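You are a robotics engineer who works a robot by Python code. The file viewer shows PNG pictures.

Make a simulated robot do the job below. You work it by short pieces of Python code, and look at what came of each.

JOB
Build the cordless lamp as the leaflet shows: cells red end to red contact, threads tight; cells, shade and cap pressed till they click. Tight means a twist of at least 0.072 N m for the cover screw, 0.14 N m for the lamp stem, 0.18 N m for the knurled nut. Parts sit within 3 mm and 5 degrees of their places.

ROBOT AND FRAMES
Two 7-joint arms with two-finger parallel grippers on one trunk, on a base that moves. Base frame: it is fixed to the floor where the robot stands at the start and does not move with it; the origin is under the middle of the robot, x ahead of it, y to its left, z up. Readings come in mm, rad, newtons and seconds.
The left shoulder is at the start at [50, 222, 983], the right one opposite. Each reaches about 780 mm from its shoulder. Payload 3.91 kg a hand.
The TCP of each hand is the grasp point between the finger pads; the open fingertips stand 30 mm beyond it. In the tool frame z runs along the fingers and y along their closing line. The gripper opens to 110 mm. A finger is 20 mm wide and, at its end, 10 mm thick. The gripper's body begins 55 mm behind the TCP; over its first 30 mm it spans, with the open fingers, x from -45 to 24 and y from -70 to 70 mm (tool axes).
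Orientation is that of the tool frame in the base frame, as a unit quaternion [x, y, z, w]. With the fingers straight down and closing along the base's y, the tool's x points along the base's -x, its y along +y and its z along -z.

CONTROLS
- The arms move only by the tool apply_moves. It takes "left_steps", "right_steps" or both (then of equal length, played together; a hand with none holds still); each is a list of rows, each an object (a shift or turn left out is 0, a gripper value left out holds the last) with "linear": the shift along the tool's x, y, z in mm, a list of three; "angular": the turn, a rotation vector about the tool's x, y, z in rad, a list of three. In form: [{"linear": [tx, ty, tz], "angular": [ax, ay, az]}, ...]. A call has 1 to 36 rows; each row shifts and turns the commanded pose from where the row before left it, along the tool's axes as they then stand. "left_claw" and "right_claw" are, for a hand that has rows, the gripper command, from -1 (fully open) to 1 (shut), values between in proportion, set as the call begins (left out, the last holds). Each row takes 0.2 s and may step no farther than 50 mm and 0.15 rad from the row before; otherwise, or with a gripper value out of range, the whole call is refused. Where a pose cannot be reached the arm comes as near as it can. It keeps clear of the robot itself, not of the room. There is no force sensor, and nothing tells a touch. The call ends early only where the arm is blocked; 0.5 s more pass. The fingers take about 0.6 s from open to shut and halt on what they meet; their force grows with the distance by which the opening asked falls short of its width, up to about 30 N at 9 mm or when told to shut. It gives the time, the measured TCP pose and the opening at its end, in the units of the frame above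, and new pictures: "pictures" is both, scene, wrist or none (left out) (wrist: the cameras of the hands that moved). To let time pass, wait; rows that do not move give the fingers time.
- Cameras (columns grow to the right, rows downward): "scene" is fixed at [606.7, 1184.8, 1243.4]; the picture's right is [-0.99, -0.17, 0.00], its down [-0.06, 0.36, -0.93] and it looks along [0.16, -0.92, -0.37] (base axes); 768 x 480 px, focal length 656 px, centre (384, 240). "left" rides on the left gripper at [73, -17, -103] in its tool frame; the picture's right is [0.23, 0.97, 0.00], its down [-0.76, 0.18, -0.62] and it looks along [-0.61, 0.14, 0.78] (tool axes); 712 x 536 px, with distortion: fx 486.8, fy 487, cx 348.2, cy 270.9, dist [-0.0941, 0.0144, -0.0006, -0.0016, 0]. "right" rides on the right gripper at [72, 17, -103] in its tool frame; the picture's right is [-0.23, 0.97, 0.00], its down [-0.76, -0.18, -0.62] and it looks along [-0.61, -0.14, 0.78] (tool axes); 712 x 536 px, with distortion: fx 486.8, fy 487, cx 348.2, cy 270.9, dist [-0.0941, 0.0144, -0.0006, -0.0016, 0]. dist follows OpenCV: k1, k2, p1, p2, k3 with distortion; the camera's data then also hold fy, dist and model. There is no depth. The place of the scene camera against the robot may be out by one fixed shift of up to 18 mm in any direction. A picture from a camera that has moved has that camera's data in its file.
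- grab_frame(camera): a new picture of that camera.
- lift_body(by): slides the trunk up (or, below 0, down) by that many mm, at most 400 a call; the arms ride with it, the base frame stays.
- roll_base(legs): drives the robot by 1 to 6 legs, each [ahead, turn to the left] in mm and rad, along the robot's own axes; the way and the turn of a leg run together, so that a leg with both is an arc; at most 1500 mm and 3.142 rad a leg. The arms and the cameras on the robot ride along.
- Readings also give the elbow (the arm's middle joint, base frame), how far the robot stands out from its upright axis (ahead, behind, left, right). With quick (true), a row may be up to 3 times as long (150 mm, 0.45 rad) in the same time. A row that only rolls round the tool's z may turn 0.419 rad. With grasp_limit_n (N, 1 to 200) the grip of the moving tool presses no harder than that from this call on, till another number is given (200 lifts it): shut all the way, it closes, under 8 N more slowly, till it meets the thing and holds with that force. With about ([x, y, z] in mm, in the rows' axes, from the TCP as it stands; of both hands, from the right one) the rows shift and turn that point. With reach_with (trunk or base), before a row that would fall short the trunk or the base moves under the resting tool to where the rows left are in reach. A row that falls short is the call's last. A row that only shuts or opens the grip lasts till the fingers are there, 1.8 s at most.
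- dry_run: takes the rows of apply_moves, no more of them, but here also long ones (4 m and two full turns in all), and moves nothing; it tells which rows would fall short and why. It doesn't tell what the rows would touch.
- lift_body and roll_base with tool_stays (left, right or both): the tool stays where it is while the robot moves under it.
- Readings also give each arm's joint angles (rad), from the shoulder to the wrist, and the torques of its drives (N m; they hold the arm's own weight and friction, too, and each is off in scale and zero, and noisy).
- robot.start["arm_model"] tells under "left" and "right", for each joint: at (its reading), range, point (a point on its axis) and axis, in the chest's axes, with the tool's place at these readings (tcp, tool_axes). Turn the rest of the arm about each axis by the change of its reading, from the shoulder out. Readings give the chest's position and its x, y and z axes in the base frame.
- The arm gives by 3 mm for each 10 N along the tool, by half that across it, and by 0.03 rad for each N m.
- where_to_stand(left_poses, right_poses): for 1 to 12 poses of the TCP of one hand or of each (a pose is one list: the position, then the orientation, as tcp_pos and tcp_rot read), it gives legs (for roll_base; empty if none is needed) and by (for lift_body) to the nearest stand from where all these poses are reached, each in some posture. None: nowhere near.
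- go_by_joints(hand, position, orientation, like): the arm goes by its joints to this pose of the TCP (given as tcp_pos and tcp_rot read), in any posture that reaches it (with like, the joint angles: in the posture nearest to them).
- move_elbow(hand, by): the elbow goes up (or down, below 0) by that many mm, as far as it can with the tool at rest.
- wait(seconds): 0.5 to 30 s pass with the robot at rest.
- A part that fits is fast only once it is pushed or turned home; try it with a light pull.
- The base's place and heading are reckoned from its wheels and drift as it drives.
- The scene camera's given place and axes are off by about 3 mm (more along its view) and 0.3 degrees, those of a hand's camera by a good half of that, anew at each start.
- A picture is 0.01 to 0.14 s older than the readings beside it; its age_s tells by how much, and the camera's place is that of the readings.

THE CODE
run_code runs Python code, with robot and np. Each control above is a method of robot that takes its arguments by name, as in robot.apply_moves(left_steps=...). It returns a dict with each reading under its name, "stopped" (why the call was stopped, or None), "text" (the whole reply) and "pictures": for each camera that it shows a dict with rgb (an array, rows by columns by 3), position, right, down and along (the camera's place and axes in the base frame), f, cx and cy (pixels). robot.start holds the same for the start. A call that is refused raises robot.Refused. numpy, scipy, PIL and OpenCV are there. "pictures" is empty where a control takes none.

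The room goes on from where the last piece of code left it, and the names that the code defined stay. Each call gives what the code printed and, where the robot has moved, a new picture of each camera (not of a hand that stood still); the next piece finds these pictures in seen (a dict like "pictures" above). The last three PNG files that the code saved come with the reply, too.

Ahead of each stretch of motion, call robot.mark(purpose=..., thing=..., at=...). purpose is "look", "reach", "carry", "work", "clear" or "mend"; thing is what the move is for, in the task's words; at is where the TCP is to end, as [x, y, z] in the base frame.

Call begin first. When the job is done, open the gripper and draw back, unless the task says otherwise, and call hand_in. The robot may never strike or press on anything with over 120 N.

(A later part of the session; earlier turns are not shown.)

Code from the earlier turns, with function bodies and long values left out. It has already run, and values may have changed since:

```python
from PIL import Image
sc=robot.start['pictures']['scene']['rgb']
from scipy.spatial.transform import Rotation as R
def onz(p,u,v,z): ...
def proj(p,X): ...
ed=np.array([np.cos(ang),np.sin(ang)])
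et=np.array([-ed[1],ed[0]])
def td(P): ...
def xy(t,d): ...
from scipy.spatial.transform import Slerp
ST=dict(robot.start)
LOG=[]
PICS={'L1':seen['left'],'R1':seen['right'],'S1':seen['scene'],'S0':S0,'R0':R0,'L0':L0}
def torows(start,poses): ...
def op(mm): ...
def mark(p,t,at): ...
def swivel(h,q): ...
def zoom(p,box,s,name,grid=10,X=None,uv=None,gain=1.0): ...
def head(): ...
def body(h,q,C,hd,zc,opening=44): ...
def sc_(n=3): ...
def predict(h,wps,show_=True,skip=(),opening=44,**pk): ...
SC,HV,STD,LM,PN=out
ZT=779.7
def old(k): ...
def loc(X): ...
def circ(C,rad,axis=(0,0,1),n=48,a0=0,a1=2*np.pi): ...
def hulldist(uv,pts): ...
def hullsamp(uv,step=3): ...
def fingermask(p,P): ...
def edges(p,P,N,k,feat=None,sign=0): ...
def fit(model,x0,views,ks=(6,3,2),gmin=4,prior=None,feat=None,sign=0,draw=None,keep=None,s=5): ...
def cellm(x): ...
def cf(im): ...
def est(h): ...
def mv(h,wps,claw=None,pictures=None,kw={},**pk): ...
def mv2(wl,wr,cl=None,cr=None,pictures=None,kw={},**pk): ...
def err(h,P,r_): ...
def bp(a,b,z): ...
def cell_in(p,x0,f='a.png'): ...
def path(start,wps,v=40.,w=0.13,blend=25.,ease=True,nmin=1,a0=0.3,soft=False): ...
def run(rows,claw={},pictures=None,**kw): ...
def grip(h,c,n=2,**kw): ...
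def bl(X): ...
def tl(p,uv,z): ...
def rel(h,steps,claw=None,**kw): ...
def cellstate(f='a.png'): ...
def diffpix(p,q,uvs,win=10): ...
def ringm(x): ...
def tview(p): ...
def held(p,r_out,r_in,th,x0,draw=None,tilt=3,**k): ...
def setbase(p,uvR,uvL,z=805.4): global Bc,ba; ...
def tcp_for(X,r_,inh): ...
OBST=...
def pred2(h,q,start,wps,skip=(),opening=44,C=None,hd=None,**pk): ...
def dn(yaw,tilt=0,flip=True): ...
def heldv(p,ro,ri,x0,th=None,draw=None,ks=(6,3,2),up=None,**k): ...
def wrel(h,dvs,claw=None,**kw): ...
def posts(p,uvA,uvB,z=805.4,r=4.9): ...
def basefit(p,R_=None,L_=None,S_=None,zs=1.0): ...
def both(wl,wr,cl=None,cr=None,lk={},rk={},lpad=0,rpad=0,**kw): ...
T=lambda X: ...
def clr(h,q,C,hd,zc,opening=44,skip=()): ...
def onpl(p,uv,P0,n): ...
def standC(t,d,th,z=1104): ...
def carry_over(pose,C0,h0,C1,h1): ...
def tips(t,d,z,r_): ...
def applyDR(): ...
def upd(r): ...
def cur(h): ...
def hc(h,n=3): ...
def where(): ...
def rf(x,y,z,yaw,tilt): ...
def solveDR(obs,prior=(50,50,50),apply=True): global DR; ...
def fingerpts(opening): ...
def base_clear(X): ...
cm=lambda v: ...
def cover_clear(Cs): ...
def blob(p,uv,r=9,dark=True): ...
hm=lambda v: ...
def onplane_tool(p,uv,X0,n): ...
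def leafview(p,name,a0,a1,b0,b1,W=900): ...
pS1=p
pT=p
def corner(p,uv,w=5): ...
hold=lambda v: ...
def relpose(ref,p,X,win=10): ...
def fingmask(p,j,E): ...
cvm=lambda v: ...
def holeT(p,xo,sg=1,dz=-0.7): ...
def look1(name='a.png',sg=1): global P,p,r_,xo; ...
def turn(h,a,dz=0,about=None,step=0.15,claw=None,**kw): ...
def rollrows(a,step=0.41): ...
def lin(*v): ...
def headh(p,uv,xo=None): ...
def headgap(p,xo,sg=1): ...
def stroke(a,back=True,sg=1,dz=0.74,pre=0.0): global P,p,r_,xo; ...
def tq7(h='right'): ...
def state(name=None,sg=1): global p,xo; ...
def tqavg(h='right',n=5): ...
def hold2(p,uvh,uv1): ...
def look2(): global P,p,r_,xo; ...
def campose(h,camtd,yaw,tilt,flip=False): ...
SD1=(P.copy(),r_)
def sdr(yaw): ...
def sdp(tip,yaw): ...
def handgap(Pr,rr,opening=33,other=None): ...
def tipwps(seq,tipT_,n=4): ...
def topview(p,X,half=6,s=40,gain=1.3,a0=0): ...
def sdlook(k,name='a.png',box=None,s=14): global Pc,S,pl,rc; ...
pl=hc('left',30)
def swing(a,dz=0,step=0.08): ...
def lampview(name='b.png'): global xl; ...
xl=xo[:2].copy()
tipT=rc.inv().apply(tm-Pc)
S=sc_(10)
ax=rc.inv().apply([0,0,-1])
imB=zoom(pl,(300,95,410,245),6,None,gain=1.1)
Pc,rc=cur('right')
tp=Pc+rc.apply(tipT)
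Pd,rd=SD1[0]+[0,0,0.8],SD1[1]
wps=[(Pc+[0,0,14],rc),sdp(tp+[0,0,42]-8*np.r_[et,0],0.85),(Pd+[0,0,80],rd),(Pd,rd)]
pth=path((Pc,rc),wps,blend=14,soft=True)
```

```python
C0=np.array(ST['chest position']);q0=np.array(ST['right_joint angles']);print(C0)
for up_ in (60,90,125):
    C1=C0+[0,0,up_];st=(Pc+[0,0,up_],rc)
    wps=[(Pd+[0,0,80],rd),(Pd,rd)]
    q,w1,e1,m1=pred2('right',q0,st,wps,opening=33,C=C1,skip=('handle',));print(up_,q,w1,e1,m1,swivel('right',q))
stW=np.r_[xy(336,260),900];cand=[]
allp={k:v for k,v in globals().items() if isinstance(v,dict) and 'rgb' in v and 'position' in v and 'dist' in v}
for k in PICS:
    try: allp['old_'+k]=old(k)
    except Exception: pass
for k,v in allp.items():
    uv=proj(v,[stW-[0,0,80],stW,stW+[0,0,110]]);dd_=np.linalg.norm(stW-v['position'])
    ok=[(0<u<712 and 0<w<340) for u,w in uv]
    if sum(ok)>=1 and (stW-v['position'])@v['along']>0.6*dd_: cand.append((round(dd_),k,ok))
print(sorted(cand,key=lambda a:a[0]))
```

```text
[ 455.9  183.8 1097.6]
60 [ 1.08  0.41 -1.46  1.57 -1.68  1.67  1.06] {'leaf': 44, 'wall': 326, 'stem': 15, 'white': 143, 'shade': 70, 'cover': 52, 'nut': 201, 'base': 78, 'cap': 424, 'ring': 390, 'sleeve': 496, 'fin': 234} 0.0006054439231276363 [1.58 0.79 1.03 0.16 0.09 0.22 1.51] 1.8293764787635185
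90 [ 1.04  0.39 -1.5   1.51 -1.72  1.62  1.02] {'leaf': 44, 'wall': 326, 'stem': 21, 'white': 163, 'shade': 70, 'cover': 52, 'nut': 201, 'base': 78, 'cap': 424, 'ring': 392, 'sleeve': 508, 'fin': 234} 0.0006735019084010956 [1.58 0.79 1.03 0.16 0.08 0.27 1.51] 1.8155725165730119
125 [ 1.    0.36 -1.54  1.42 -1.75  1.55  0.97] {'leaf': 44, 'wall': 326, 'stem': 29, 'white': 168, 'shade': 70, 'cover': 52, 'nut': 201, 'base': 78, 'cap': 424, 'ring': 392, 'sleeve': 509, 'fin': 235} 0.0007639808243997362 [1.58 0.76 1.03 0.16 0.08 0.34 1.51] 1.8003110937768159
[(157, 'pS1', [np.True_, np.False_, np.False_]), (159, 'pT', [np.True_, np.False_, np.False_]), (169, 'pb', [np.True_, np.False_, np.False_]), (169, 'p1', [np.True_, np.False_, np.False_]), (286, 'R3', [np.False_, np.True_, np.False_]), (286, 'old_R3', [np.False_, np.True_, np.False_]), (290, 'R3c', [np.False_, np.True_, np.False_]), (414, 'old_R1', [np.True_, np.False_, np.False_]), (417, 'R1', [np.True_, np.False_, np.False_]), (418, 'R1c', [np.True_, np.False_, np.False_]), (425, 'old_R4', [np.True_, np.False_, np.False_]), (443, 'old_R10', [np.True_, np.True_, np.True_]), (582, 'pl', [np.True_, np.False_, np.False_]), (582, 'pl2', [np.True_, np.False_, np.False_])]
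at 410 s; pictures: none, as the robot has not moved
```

```python
def around(p,X,half,s,gain=1.2):
    uv=proj(p,X);lo=uv.min(0)-half;hi=uv.max(0)+half
    return zoom(p,(int(lo[0]),int(lo[1]),int(hi[0]),int(hi[1])),s,None,gain=gain)
def hs(ims,name):
    Hh=max(i.shape[0] for i in ims);Image.fromarray(np.hstack([np.pad(i,((0,Hh-i.shape[0]),(0,4),(0,0))) for i in ims])).save(name)
sx=xy(336,260);XS=[np.r_[sx,785],np.r_[sx,1015]]
hs([around(allp['old_R10'],XS,30,3),around(old('R3'),[np.r_[sx,880],np.r_[sx,960]],60,3)],'a.png')
hs([pS1['rgb'],pT['rgb']],'b.png')
S0_=dict(SC);S0_['rgb']=sc['rgb'] if isinstance(sc,dict) else S['rgb'];hs([around(S0_,XS,25,6)],'c.png')
```

```text
at 410 s; pictures: a.png, b.png, c.png
```

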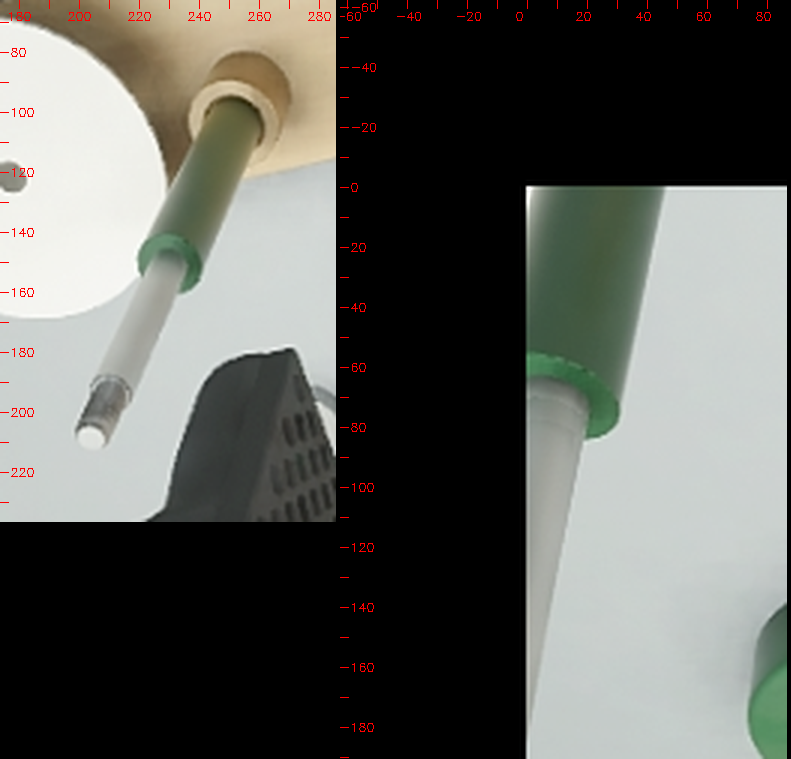

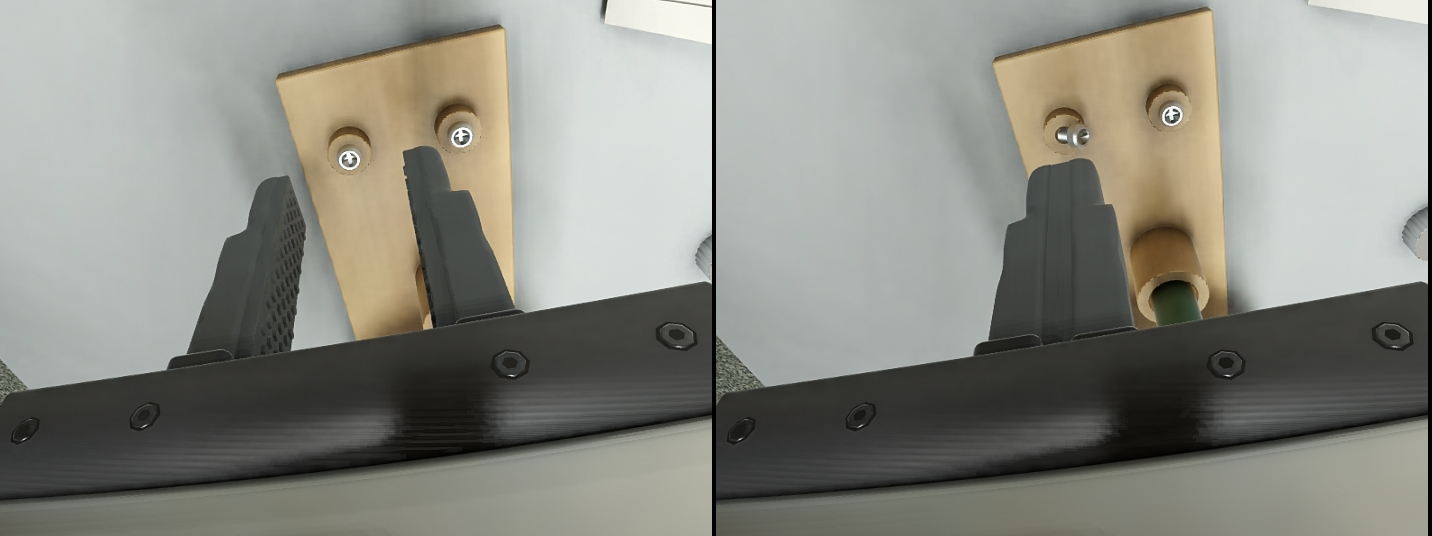

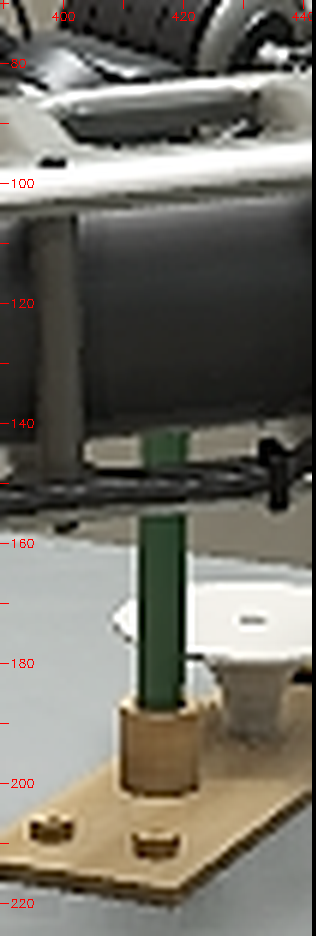

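```python
mark('carry','screwdriver',Pc+[0,0,125])
r=upd(robot.lift_body(by=125,tool_stays='left'));print(r['text'][:300])
Pc,rc=cur('right');print(T(Pc),ST['chest position'],ST['right_joint angles'],T(cur('left')[0]))
wps=[(Pd+[0,0,70],rd),(Pd,rd)]
pth=path((Pc,rc),wps,blend=25);print([T(a+b.apply(tipT)) for a,b in pth])
predict('right',wps,opening=33,skip=('handle',))
pl=hc('left',8);zoom(pl,(300,95,410,245),6,'a.png',gain=1.1)
```

```text
STOPPED: the arm was blocked (the scanner: something stands in the trunk's way); the commanded pose is now the measured one
clock: 414.1
left_tcp_pos: [970.0, 245.3, 934.1]
left_tcp_rot: [0.918, 0.31, -0.233, 0.08]
left_opening: 47.8
left_joint angles: [1.292, 0.644, -1.464, 1.15, 1.888, -1.489, -1.733]
left_joint torques: [12.4, 0.65, 4.22, 1.11, 0.18, -0.09, 0.21]
left_elbow: [831.1, 493.0, 1145.7]
right_tcp_pos: [823.
[626.4, 240.8, 1100.7] [455.6, 183.4, 1214.6] [1.384, 0.374, -1.557, 2.351, -2.862, 1.606, 1.501] [792.0, 339.0, 933.3]
[[628.4, 251.3, 917.2], [617.8, 234.0, 904.1], [603.1, 209.3, 888.0], [588.9, 184.8, 874.7], [575.3, 161.0, 864.2], [562.5, 138.3, 856.4], [550.4, 116.8, 851.0], [539.2, 97.0, 848.0], [528.8, 79.2, 847.0], [519.4, 63.5, 847.7], [510.9, 50.2, 849.9], [503.3, 39.6, 853.2], [497.7, 32.7, 841.7], [497.5, 32.5, 810.6], [497.5, 32.5, 792.6], [497.5, 32.5, 786.6]]
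q end [ 1.    0.37 -1.52  1.44 -1.75  1.57  0.98] min [ 1.    0.37 -1.54  1.44 -2.81  1.57  0.98] max [ 1.38  0.47 -1.43  2.34 -1.68  1.68  1.5 ] err 0.0 swivel 1.81 {'leaf': 44, 'wall': 326, 'stem': 27, 'white': 168, 'shade': 70, 'cover': 52, 'nut': 201, 'base': 78, 'cap': 424, 'ring': 392, 'sleeve': 509, 'fin': 234}
at 414 s; pictures: scene, right, a.png
```

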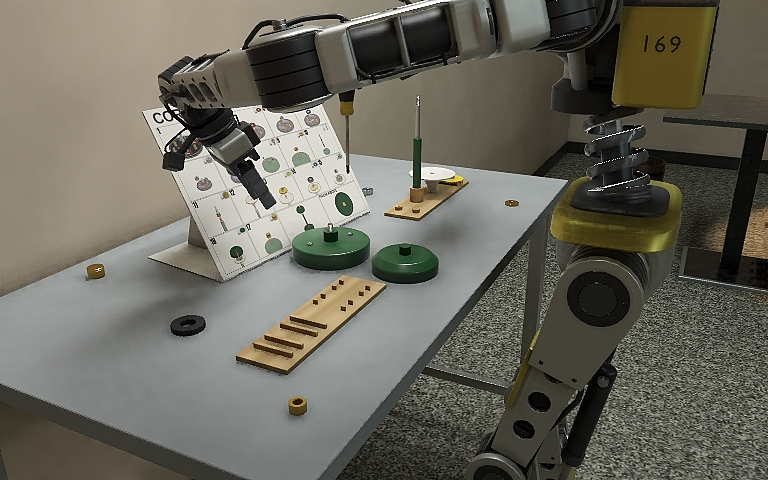

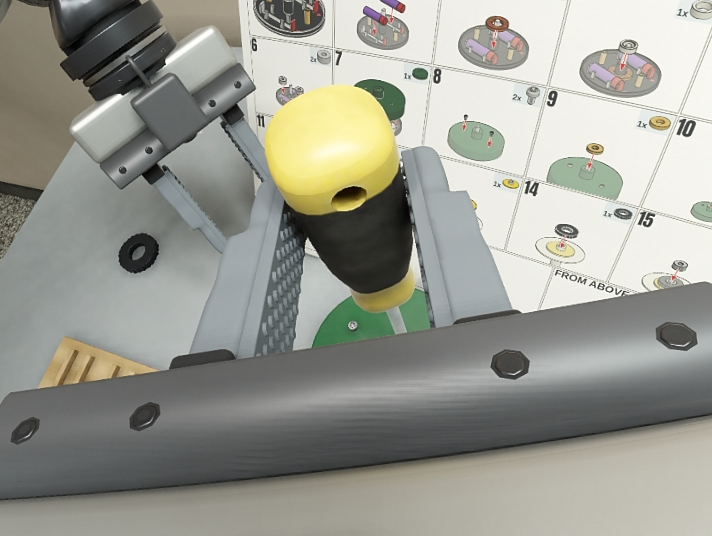

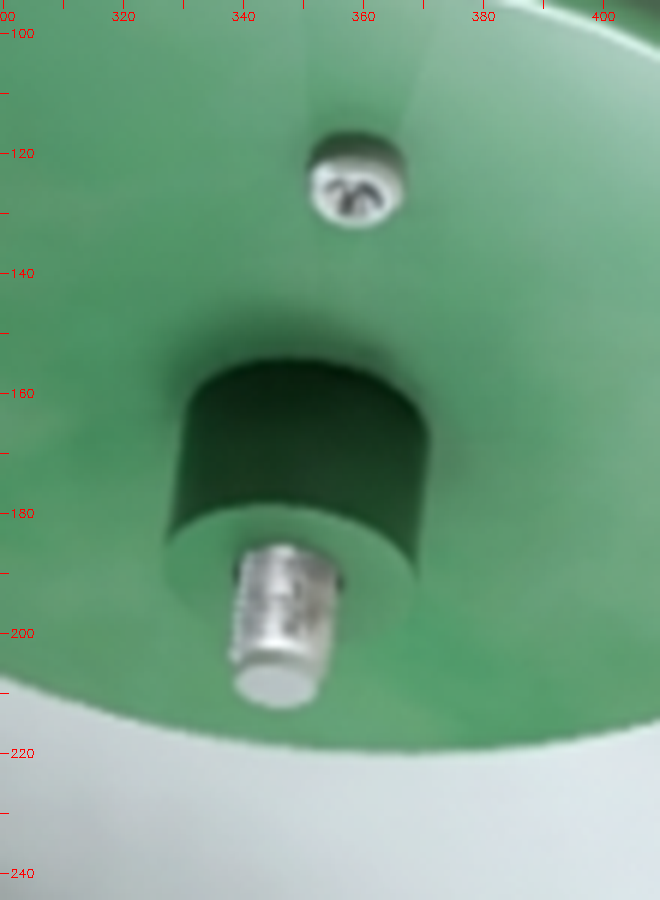

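```python
print(r['text']);S=sc_(6);zoom(S,(480,150,720,480),3,'a.png',gain=1.3)
```

```text
clock: 414.1
left_tcp_pos: [970.0, 245.3, 934.1]
left_tcp_rot: [0.918, 0.31, -0.233, 0.08]
left_opening: 47.8
left_joint angles: [1.292, 0.644, -1.464, 1.15, 1.888, -1.489, -1.733]
left_joint torques: [12.4, 0.65, 4.22, 1.11, 0.18, -0.09, 0.21]
left_elbow: [831.1, 493.0, 1145.7]
right_tcp_pos: [823.8, 121.3, 1101.0]
right_tcp_rot: [0.844, 0.036, 0.534, -0.025]
right_opening: 32.8
right_joint angles: [1.384, 0.374, -1.557, 2.351, -2.862, 1.606, 1.501]
right_joint torques: [10.54, -0.76, 5.05, 0.1, -0.94, -0.07, -0.01]
right_elbow: [658.4, -179.7, 1163.3]
trunk travel left (down, up): [-456.0, 26.0]
robot x, y, heading: [439.1, 218.8, -0.307]
stands out: [601.0, 293.0, 448.0, 371.0]
chest position: [438.2, 214.2, 1214.6]
chest axes: [[0.9533, -0.3021, -0.0001], [0.3021, 0.9533, 0.0], [0.0001, 0.0, 1.0]]
stopped: the arm was blocked (the scanner: something stands in the trunk's way); the commanded pose is now the measured one
at 414 s; pictures: a.png
```

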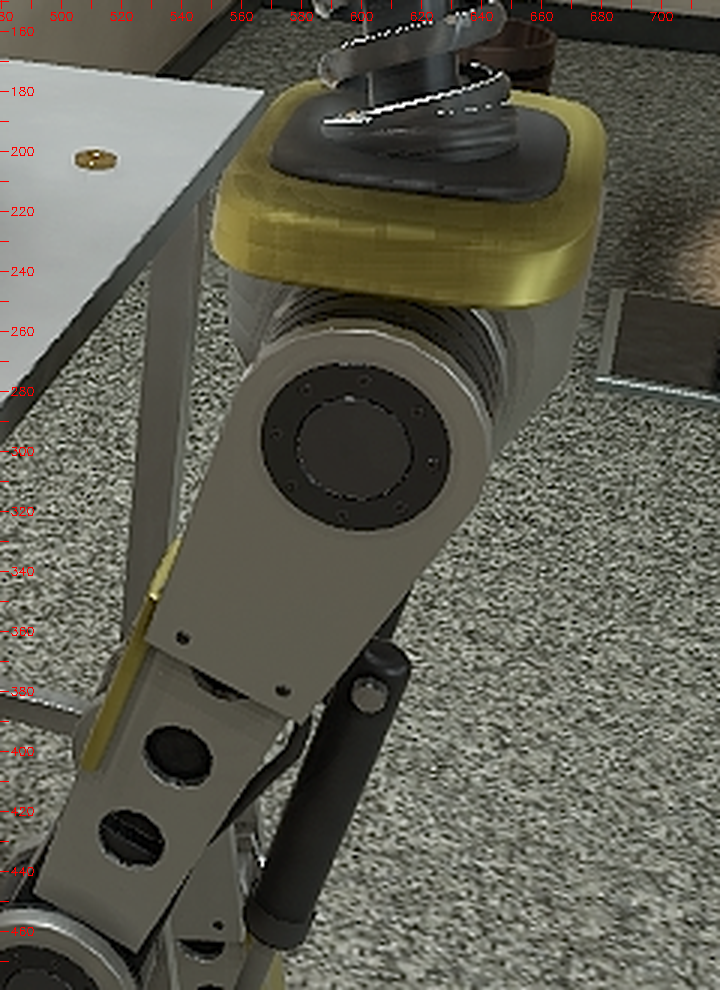

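```python
mark('carry','screwdriver',Pd)
mv('right',[(Pd+[0,0,70],rd),(Pd+[0,0,3],rd)],blend=25)
Pc,rc=cur('right');print(Pc-Pd,T(Pc+rc.apply(tipT)),ST['right_joint angles'],ST['chest position'])
q=np.array(ST['right_joint angles']);C=np.array(ST['chest position']);print(clr('right',q,C[:2],head(),C[2],33))
S=sc_(6);zoom(S,(350,80,520,260),5,'a.png',gain=1.2)
```

```text
[-0.44  0.72  2.74] [498.0, 32.0, 788.3] [1.009, 0.377, -1.518, 1.464, -1.749, 1.578, 0.995] [456.6, 183.8, 1213.7]
{'leaf': 48, 'wall': 327, 'stem': 27, 'white': 169, 'shade': 70, 'cover': 56, 'nut': 203, 'base': 80, 'cap': 426, 'ring': 393, 'sleeve': 509, 'handle': 9, 'fin': 245}
at 418 s; pictures: scene, right, a.png
```

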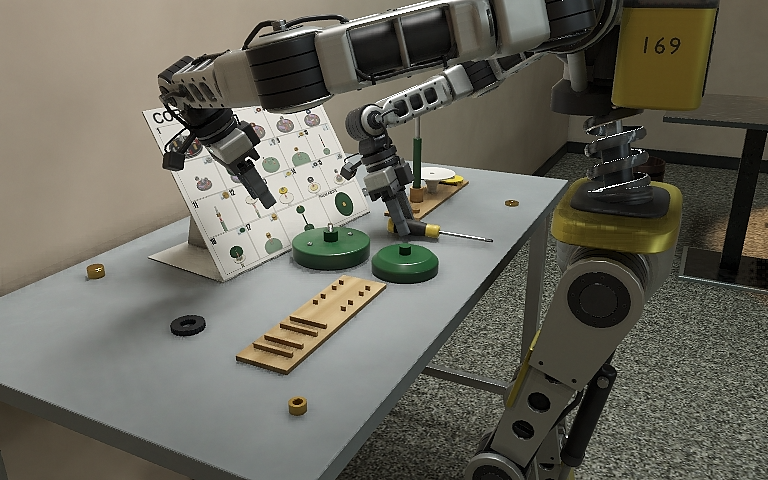

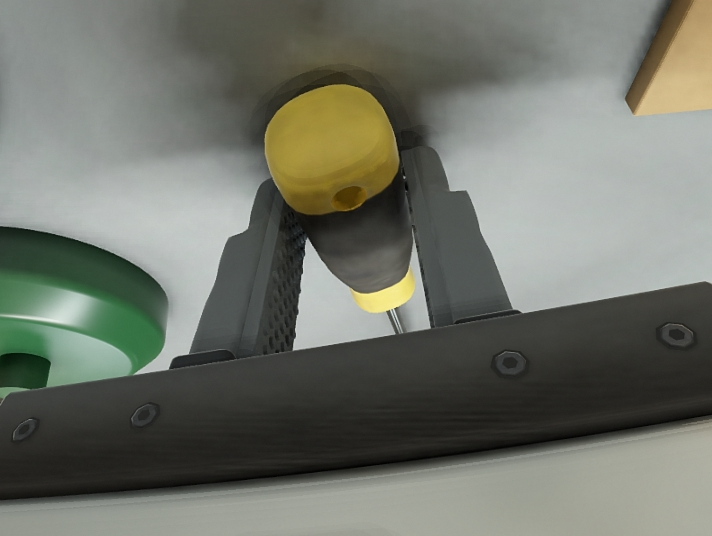

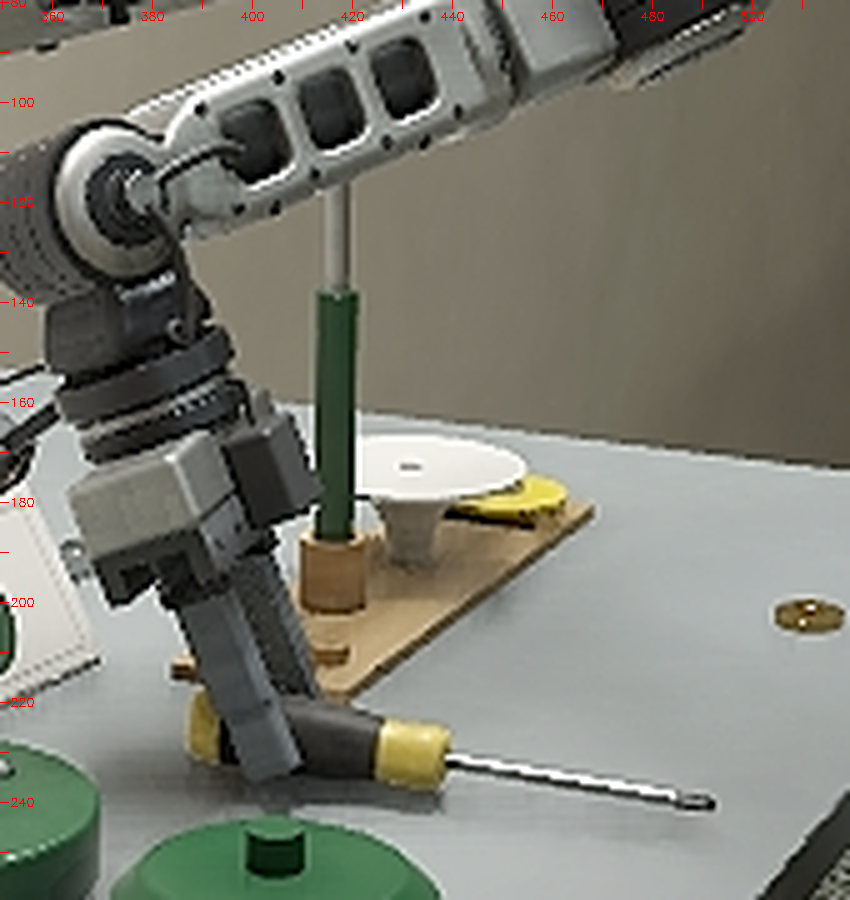

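```python
Wp=np.r_[xy(245,71),785.];print(T(onz(S,511.3,202,784)))
xl=fit(lambda v:[np.vstack([circ([v[0],v[1],810.1],12.65),circ([v[0],v[1],827],12.65)])],xl,[pl],ks=(8,4,2));print(td(xl),T(onz(pl,345.3,208.7,840.8)))
OBST['cover']=(*td(xl),70,809);OBST['base']=(*td(xl),13,843)
hl=body('left',np.array(ST['left_joint angles']),np.array(ST['chest position'])[:2],head(),ST['chest position'][2],48)
q0=np.array(ST['right_joint angles'])
for yw in (0.0,0.6,1.2,1.8,2.6):
    rW=dn(yw,0);GW=np.r_[Wp[:2],ZT+31.8];
    wps=[(Pc+[0,0,60]-25*np.r_[ed,0],rc),(np.r_[xy(400,100),900],Slerp([0,1],R.concatenate([rc,rW]))(0.5)),(GW+[0,0,55],rW),(GW,rW)]
    q,w1,e1,m1=pred2('right',q0,(Pc,rc),wps,opening=50,skip=('handle',));print(yw,q,round(e1,1),m1.min().round(2),{k:v for k,v in w1.items() if v<60})
    for y2 in (yw,yw+1.2):
        r2=dn(y2,0);T2=np.r_[xl,827+31]
        q2,w2,e2,m2=pred2('right',q,(GW,rW),[(GW+[0,0,70],rW),(np.r_[xy(540,140),905],r2),(T2+[0,0,35],r2),(T2,r2)],opening=30,skip=('base',));print('    ',round(y2,1),q2,round(e2,1),m2.min().round(2),{k:v for k,v in w2.items() if v<60},round(handgap(T2+[0,0,35],r2)))
```

```text
[244.0, 71.5, 784.0]
fit [891.91 133.38] n 64 median 0.18
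[669.94 277.7 ] [670.1, 277.8, 840.8]
0.0 [ 0.76  1.52 -1.68  2.22 -2.27  0.91  0.98] 0.0 0.11 {'stem': 31, 'shade': 56}
     0.0 [ 1.09 -0.04 -1.47  1.18 -2.06  1.49  1.24] 0.0 0.05 {'stem': 46, 'shade': 46, 'cover': 18} 56
     1.2 [ 1.14 -0.03 -1.54  1.18 -1.99  1.45  0.06] 0.0 0.05 {'stem': 51, 'shade': 44, 'cover': 18} 25
0.6 [ 0.81  1.52 -1.73  2.22 -2.27  0.91  0.38] 0.0 0.1 {'stem': 31, 'shade': 56}
     0.6 [ 1.11 -0.03 -1.5   1.18 -2.03  1.48  0.65] 0.0 0.05 {'stem': 48, 'shade': 44, 'cover': 18} 19
     1.8 [ 1.16 -0.03 -1.56  1.18 -1.96  1.44 -0.53] 0.0 0.05 {'stem': 54, 'shade': 45, 'cover': 18} 57
1.2 [ 0.86  1.52 -1.78  2.22 -2.27  0.91 -0.22] 0.0 0.1 {'stem': 31, 'shade': 56}
     1.2 [ 1.13 -0.03 -1.53  1.18 -2.    1.46  0.06] 0.0 0.05 {'stem': 50, 'shade': 44, 'cover': 18} 25
     2.4 [ 1.18 -0.03 -1.59  1.18 -1.93  1.42 -1.12] 0.0 0.05 {'stem': 58, 'shade': 52, 'cover': 18} 65
1.8 [ 0.91  1.52 -1.84  2.22 -2.27  0.91 -0.81] 0.0 0.09 {'stem': 31, 'shade': 56}
     1.8 [ 1.15 -0.03 -1.56  1.18 -1.97  1.44 -0.53] 0.0 0.05 {'stem': 54, 'shade': 45, 'cover': 18} 57
     3.0 [ 1.2  -0.03 -1.62  1.18 -1.9   1.4  -1.72] 0.0 0.05 {'shade': 46, 'cover': 18} 62
2.6 [ 1.    1.52 -1.92  2.22 -2.27  0.9  -1.61] 0.0 0.08 {'stem': 31, 'shade': 56}
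     2.6 [ 1.19 -0.03 -1.61  1.18 -1.92  1.41 -1.32] 0.0 0.05 {'shade': 50, 'cover': 18} 63
     3.8 [ 1.23 -0.04 -1.67  1.18 -1.86  1.36 -2.51] 0.0 0.05 {'shade': 44, 'cover': 18} 76
at 418 s; pictures: none, as the robot has not moved
```

```python
mark('carry','screwdriver',Pd-[0,0,0.8])
wrel('right',[[0.3,-0.5,-2.0],[0.1,-0.2,-1.3]])
mark('clear','screwdriver',Pd+[0,0,60])
grip('right',op(48),n=2)
Pc,rc=cur('right');rW=dn(1.9,0);GW=np.r_[Wp[:2],ZT+31.8]
wps=[(Pc+[0,0,55]+10*np.r_[ed,0],rc),(np.r_[xy(410,105),905],Slerp([0,1],R.concatenate([rc,rW]))(0.55)),(GW+[0,0,45],rW)]
predict('right',wps,opening=48,skip=('handle',))
mark('reach','brass washer',GW+[0,0,45])
mv('right',wps,blend=25)
pr=hc('right',8);u,v=proj(pr,Wp)[0].astype(int);zoom(pr,(u-70,v-60,u+70,v+60),7,'a.png',X=circ(Wp,14.5,n=16),gain=1.2)
```

```text
opening 47.6
q end [ 0.99  1.63 -1.78  2.34 -2.16  1.01 -0.99] min [ 0.99  0.38 -1.78  1.46 -2.17  1.01 -0.99] max [ 1.11  1.63 -1.48  2.42 -1.68  1.68  1.01] err 0.0 swivel 1.13 {'leaf': 48, 'wall': 319, 'stem': 26, 'white': 97, 'shade': 66, 'cover': 61, 'nut': 203, 'base': 82, 'cap': 426, 'ring': 395, 'sleeve': 513, 'fin': 236}
at 423 s; pictures: scene, right, a.png
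```

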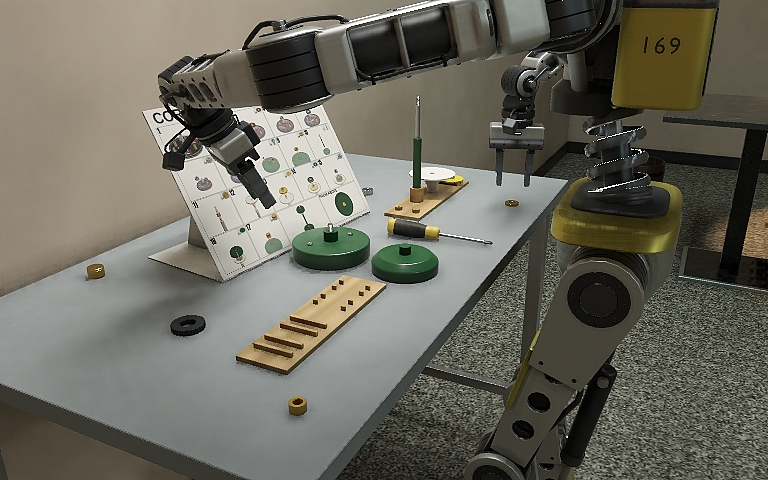

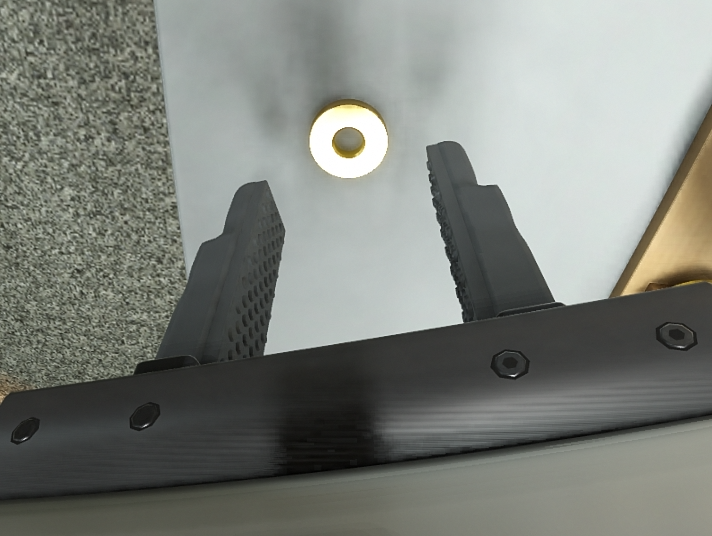

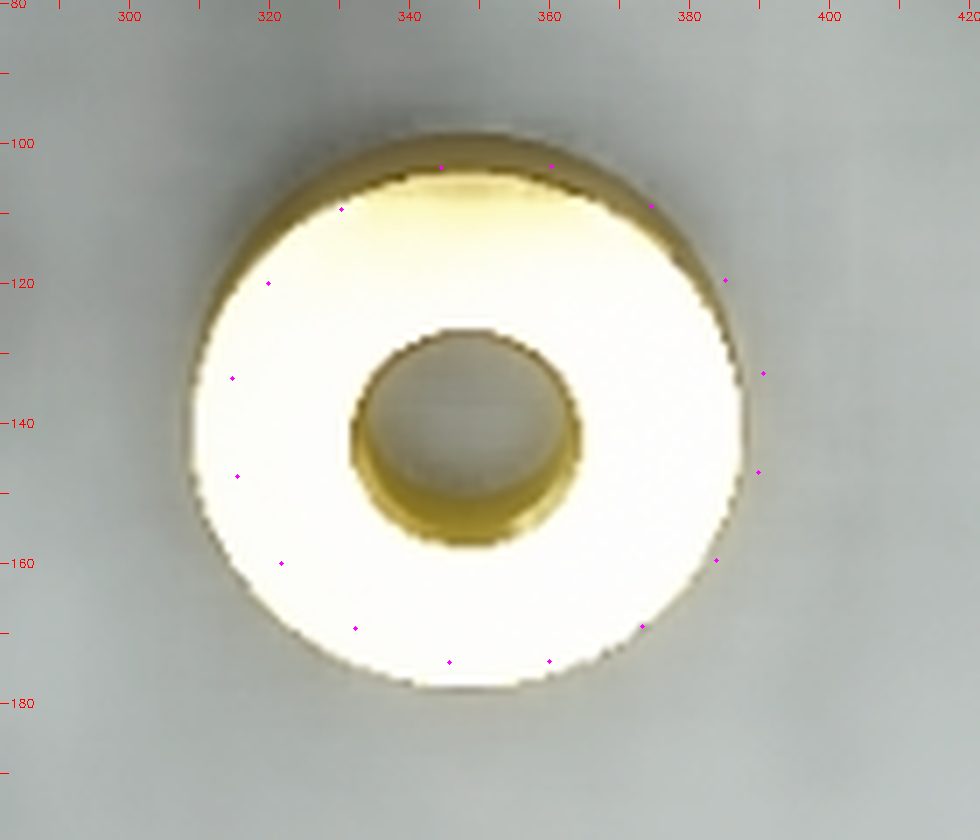

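```python
x=fit(lambda v:[np.vstack([circ([v[0],v[1],ZT],v[2]),circ([v[0],v[1],v[3]],v[2])])],[*onz(pr,348.3,142.3,785.5)[:2],15,785.5],[pr],ks=(5,3,2));print(T(np.r_[x[:2],x[3]]),x[2],T(onz(pr,348.3,142.3,x[3])))
Wp=np.r_[x[:2],x[3]];GW=np.r_[Wp[:2],ZT+31.9]
mark('reach','brass washer',GW)
mv('right',[(GW,rW)],v=25,claw=op(42))
print(cur('right')[0]-GW)
pr=hc('right',4);zoom(pr,(250,100,450,260),5,'a.png',gain=1.2)
```

```text
fit [ 564.79 -209.26   14.66  786.59] n 113 median 0.16
[244.5, 69.4, 786.6] 14.657339430176108 [244.7, 69.4, 786.6]
[1.37 1.7  1.03]
at 425 s; pictures: scene, right, a.png
```

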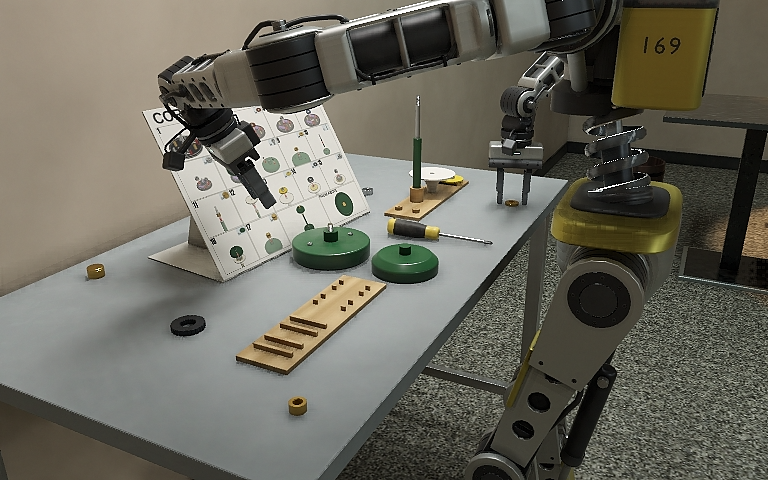

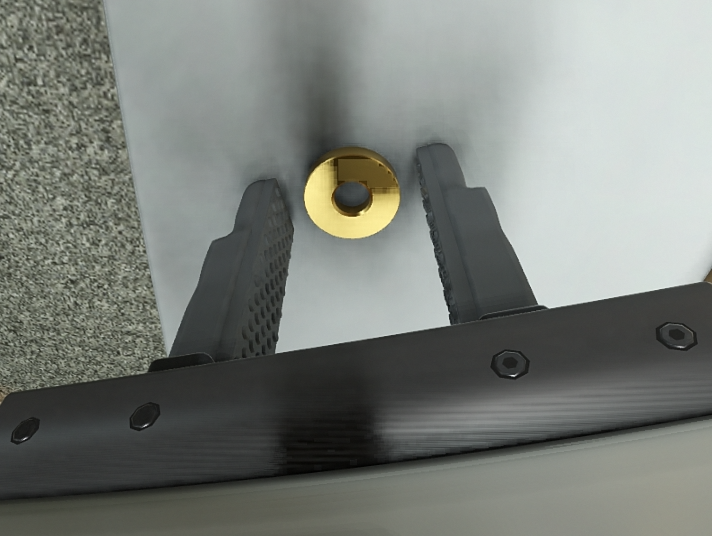

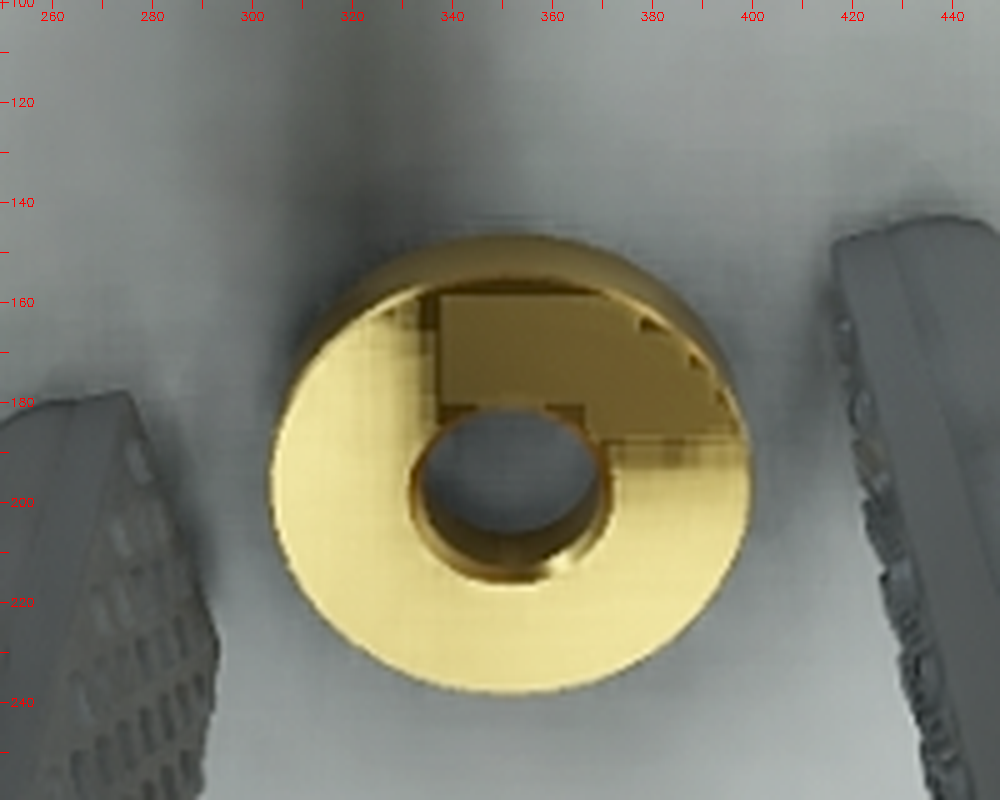

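```python
grip('right',1,n=2)
pr=hc('right',6);P,r_=pr['T']
wm=lambda v:[np.vstack([circ([v[0],v[1],v[2]-6.3],14.7),circ(v,14.7)])]
x=fit(wm,onz(pr,351.5,198.5,786),[pr],ks=(5,3,2),keep=lambda p,j,E:(E[:,0]>318)&(E[:,0]<385));inWa=r_.inv().apply(x-P);print(x,inWa,T(onz(pr,351.5,198.5,x[2])),T(x))
zoom(pr,(280,120,430,260),6,'a.png',gain=1.2,X=np.vstack([circ(x,14.7,n=24),circ(x,6.1,n=16)]))
```

```text
opening 28.4
fit [ 566.15 -208.75  785.57] n 73 median 0.07
[ 566.15 -208.75  785.57] [-1.33  0.   26.86] [245.6, 70.2, 785.6] [245.4, 70.5, 785.6]
at 425 s; pictures: scene, right, a.png
```

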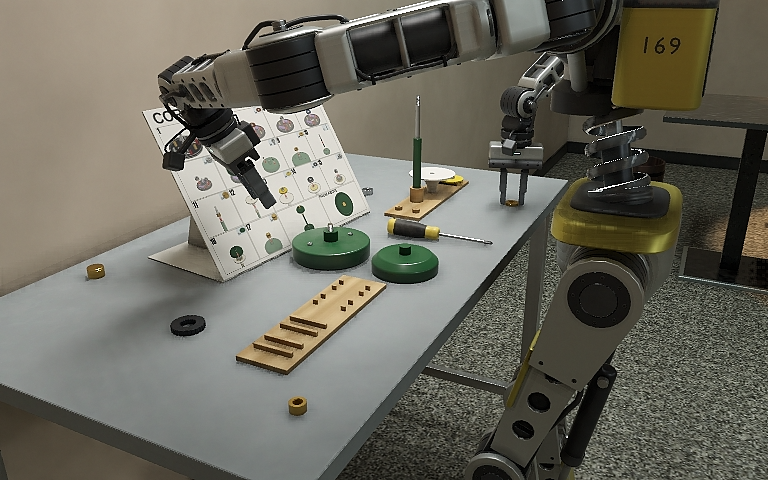

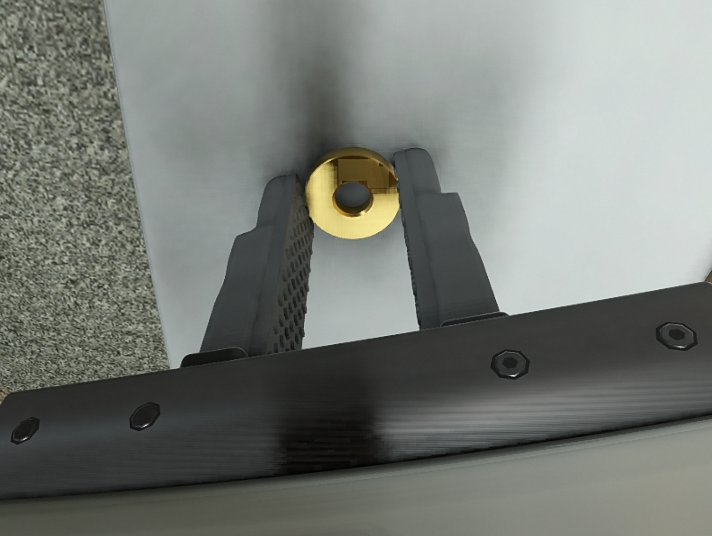

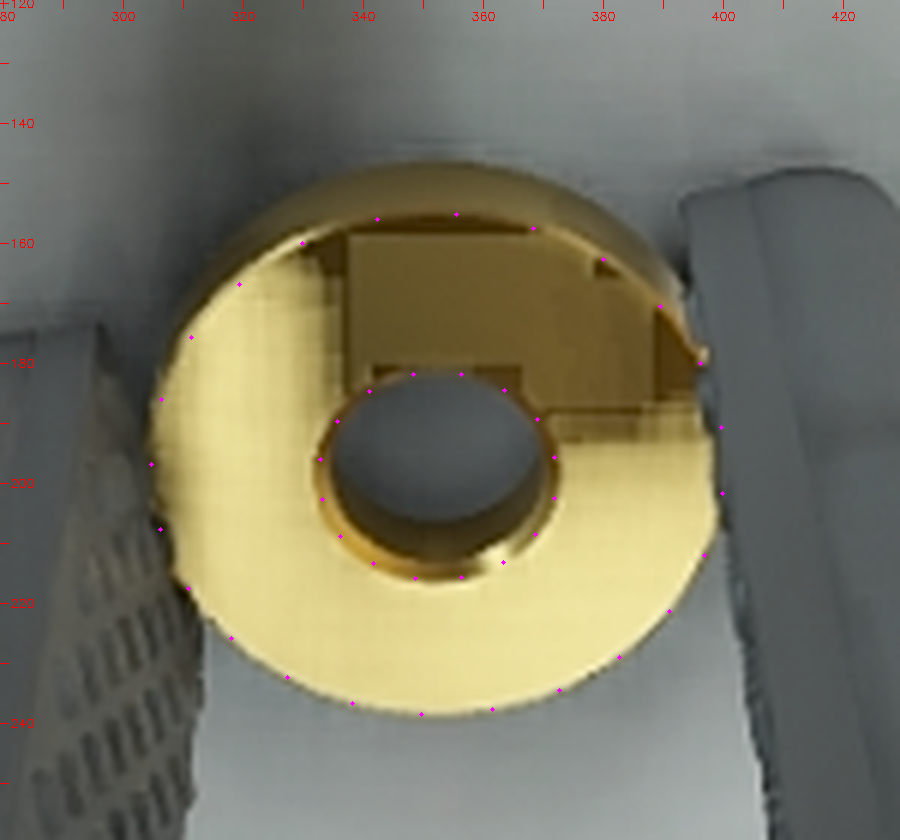

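```python
r2=dn(3.8,0);T2=np.r_[xl,852.5]-r2.apply(inWa)
wps=[(P+[0,0,65],r_),(np.r_[xy(520,130),905],Slerp([0,1],R.concatenate([r_,r2]))(0.65)),(T2+[0,0,22],r2),(T2,r2)]
predict('right',wps,opening=29,skip=('base',))
mark('carry','brass washer',T2)
mv('right',wps,blend=22,soft=True)
pr=hc('right',8);P,r_=pr['T'];pl=hc('left',8)
x=P+r_.apply(inWa);print(T(x),ST['right_opening'],ST['right_joint angles'])
zoom(pr,(270,90,440,260),6,'a.png',gain=1.2,X=np.vstack([circ(x,14.7,n=24),circ(np.r_[xl,840.8],4.2,n=16)]))
zoom(pl,(300,150,400,260),9,'b.png',gain=1.2,X=np.vstack([circ(x,14.7,n=24),circ(np.r_[xl,840.8],4.2,n=16)]))
```

```text
q end [ 1.26 -0.02 -1.64  1.23 -1.85  1.41 -2.49] min [ 0.89 -0.02 -1.77  1.23 -2.24  0.94 -2.49] max [ 1.28  1.65 -1.62  2.46 -1.84  1.54 -0.93] err 0.0 swivel 1.71 {'leaf': 76, 'wall': 338, 'stem': 67, 'white': 94, 'shade': 49, 'cover': 40, 'nut': 269, 'cap': 365, 'ring': 279, 'sleeve': 409, 'handle': 65, 'fin': 177}
[669.6, 278.9, 852.9] 28.4 [1.281, -0.017, -1.67, 1.234, -1.822, 1.391, -2.48]
at 430 s; pictures: scene, right, a.png, b.png
```

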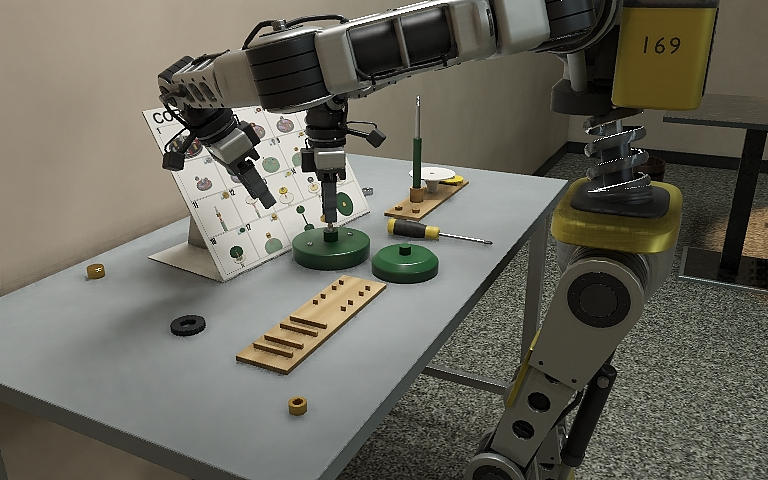

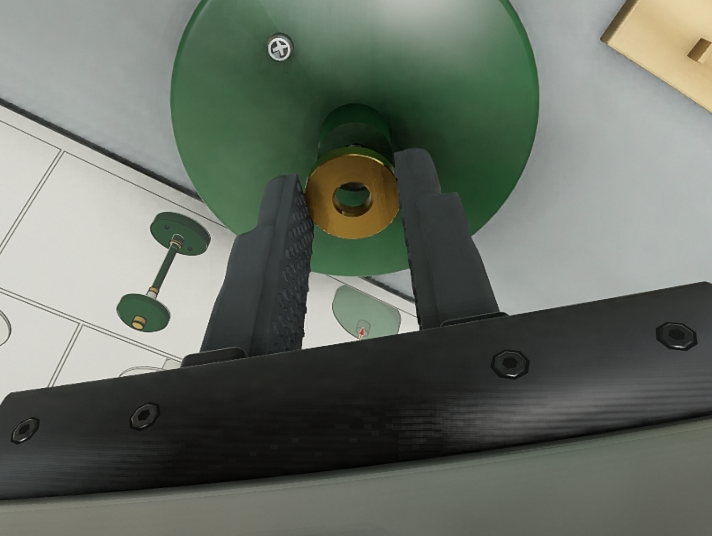

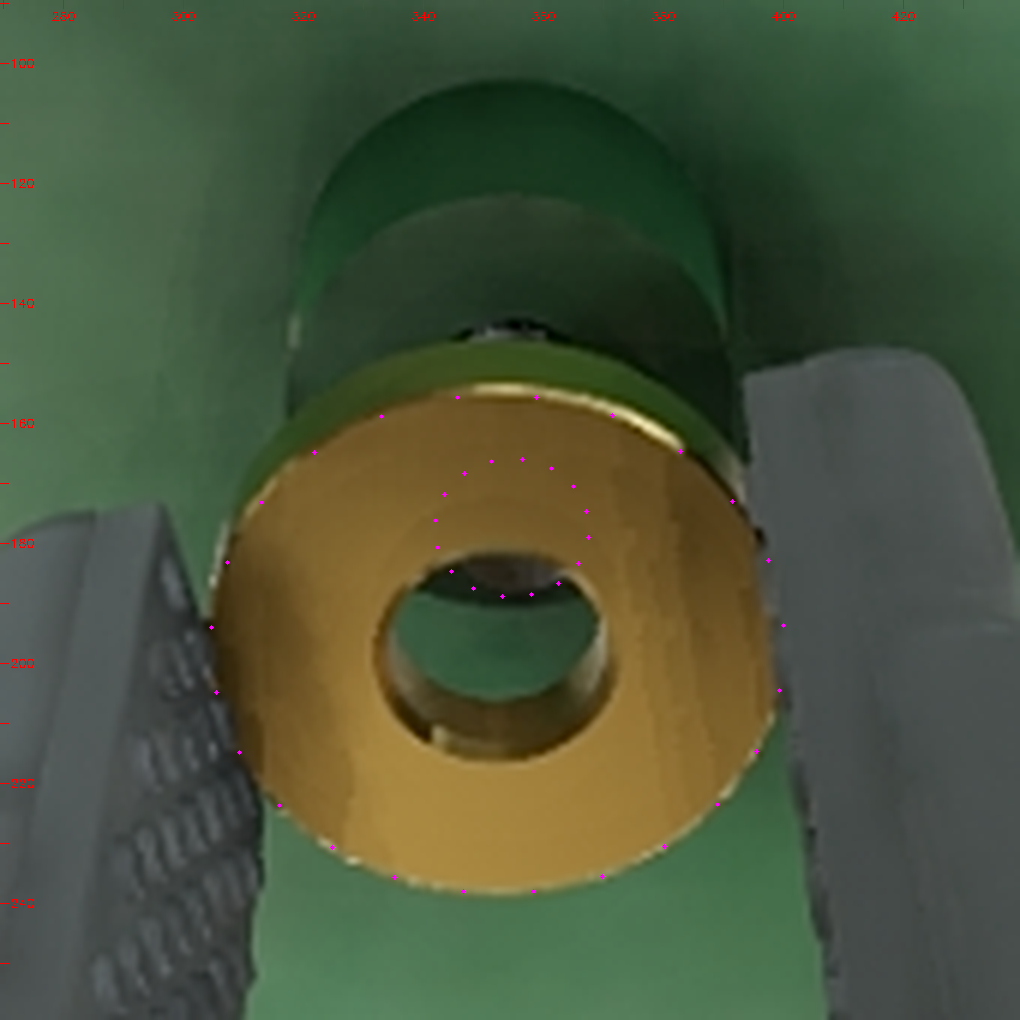

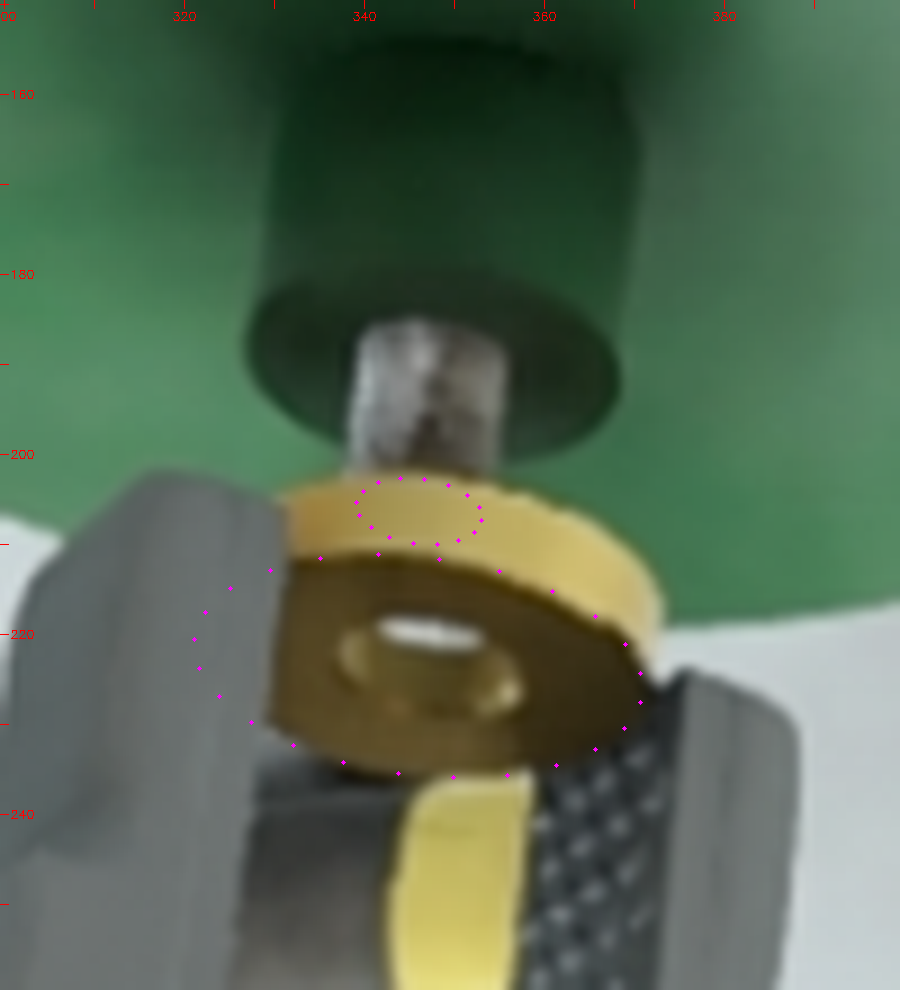

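```python
xo=fit(cvm,np.r_[xl,810.1],[pr],ks=(8,4,2),keep=fingmask)
bm=lambda v:[np.vstack([circ([v[0],v[1],xo[2]-0.3],12.65),circ([v[0],v[1],xo[2]+16.9],12.65)])]
xb=fit(bm,xo[:2],[pr],ks=(4,2),keep=lambda p,j,E:E[:,1]<150)
print('right: cover',td(xo),'boss',td(xb),'washer',T(x))
xl=fit(lambda v:[np.vstack([circ([v[0],v[1],810.1],12.65),circ([v[0],v[1],827],12.65)])],xl,[pl],ks=(8,4,2),keep=lambda p,j,E:E[:,1]<198)
print('left: boss',td(xl),'washer',T(onz(pl,347.4,223.7,x[2]-xo[2]+810.1)))
```

```text
fit [891.15 133.31 809.71] n 288 median 0.15
fit [890.76 133.13] n 61 median 0.27
right: cover [669.64 277.  ] boss [669.35 276.68] washer [669.6, 278.9, 852.9]
fit [890.73 132.49] n 51 median 0.23
left: boss [668.73 276.85] washer [670.5, 280.3, 853.3]
at 430 s; pictures: none, as the robot has not moved
```

```python
d_=np.r_[-0.2*et-2.15*ed,0]
mark('carry','brass washer',P+d_-[0,0,19])
wrel('right',[d_*0.7-[0,0,1.5],d_*0.3-[0,0,3],[0,0,-3.5]])
pr=hc('right',6);P,r_=pr['T'];pl=hc('left',6);x=P+r_.apply(inWa)
xo=fit(cvm,xo,[pr],ks=(4,2),keep=fingmask);print(td(xo),xo[2],T(x),ST['right_joint torques'])
zoom(pr,(270,90,440,260),6,'a.png',gain=1.2,X=circ(x,14.7,n=24));zoom(pl,(300,150,400,260),9,'b.png',gain=1.2)
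```

```text
fit [891.6  133.46 809.56] n 307 median 0.17
[669.92 277.38] 809.5641754497422 [669.6, 276.8, 844.3] [12.59, -0.56, 4.09, 0.47, 0.03, 0.2, 0.06]
at 431 s; pictures: scene, right, a.png, b.png
```

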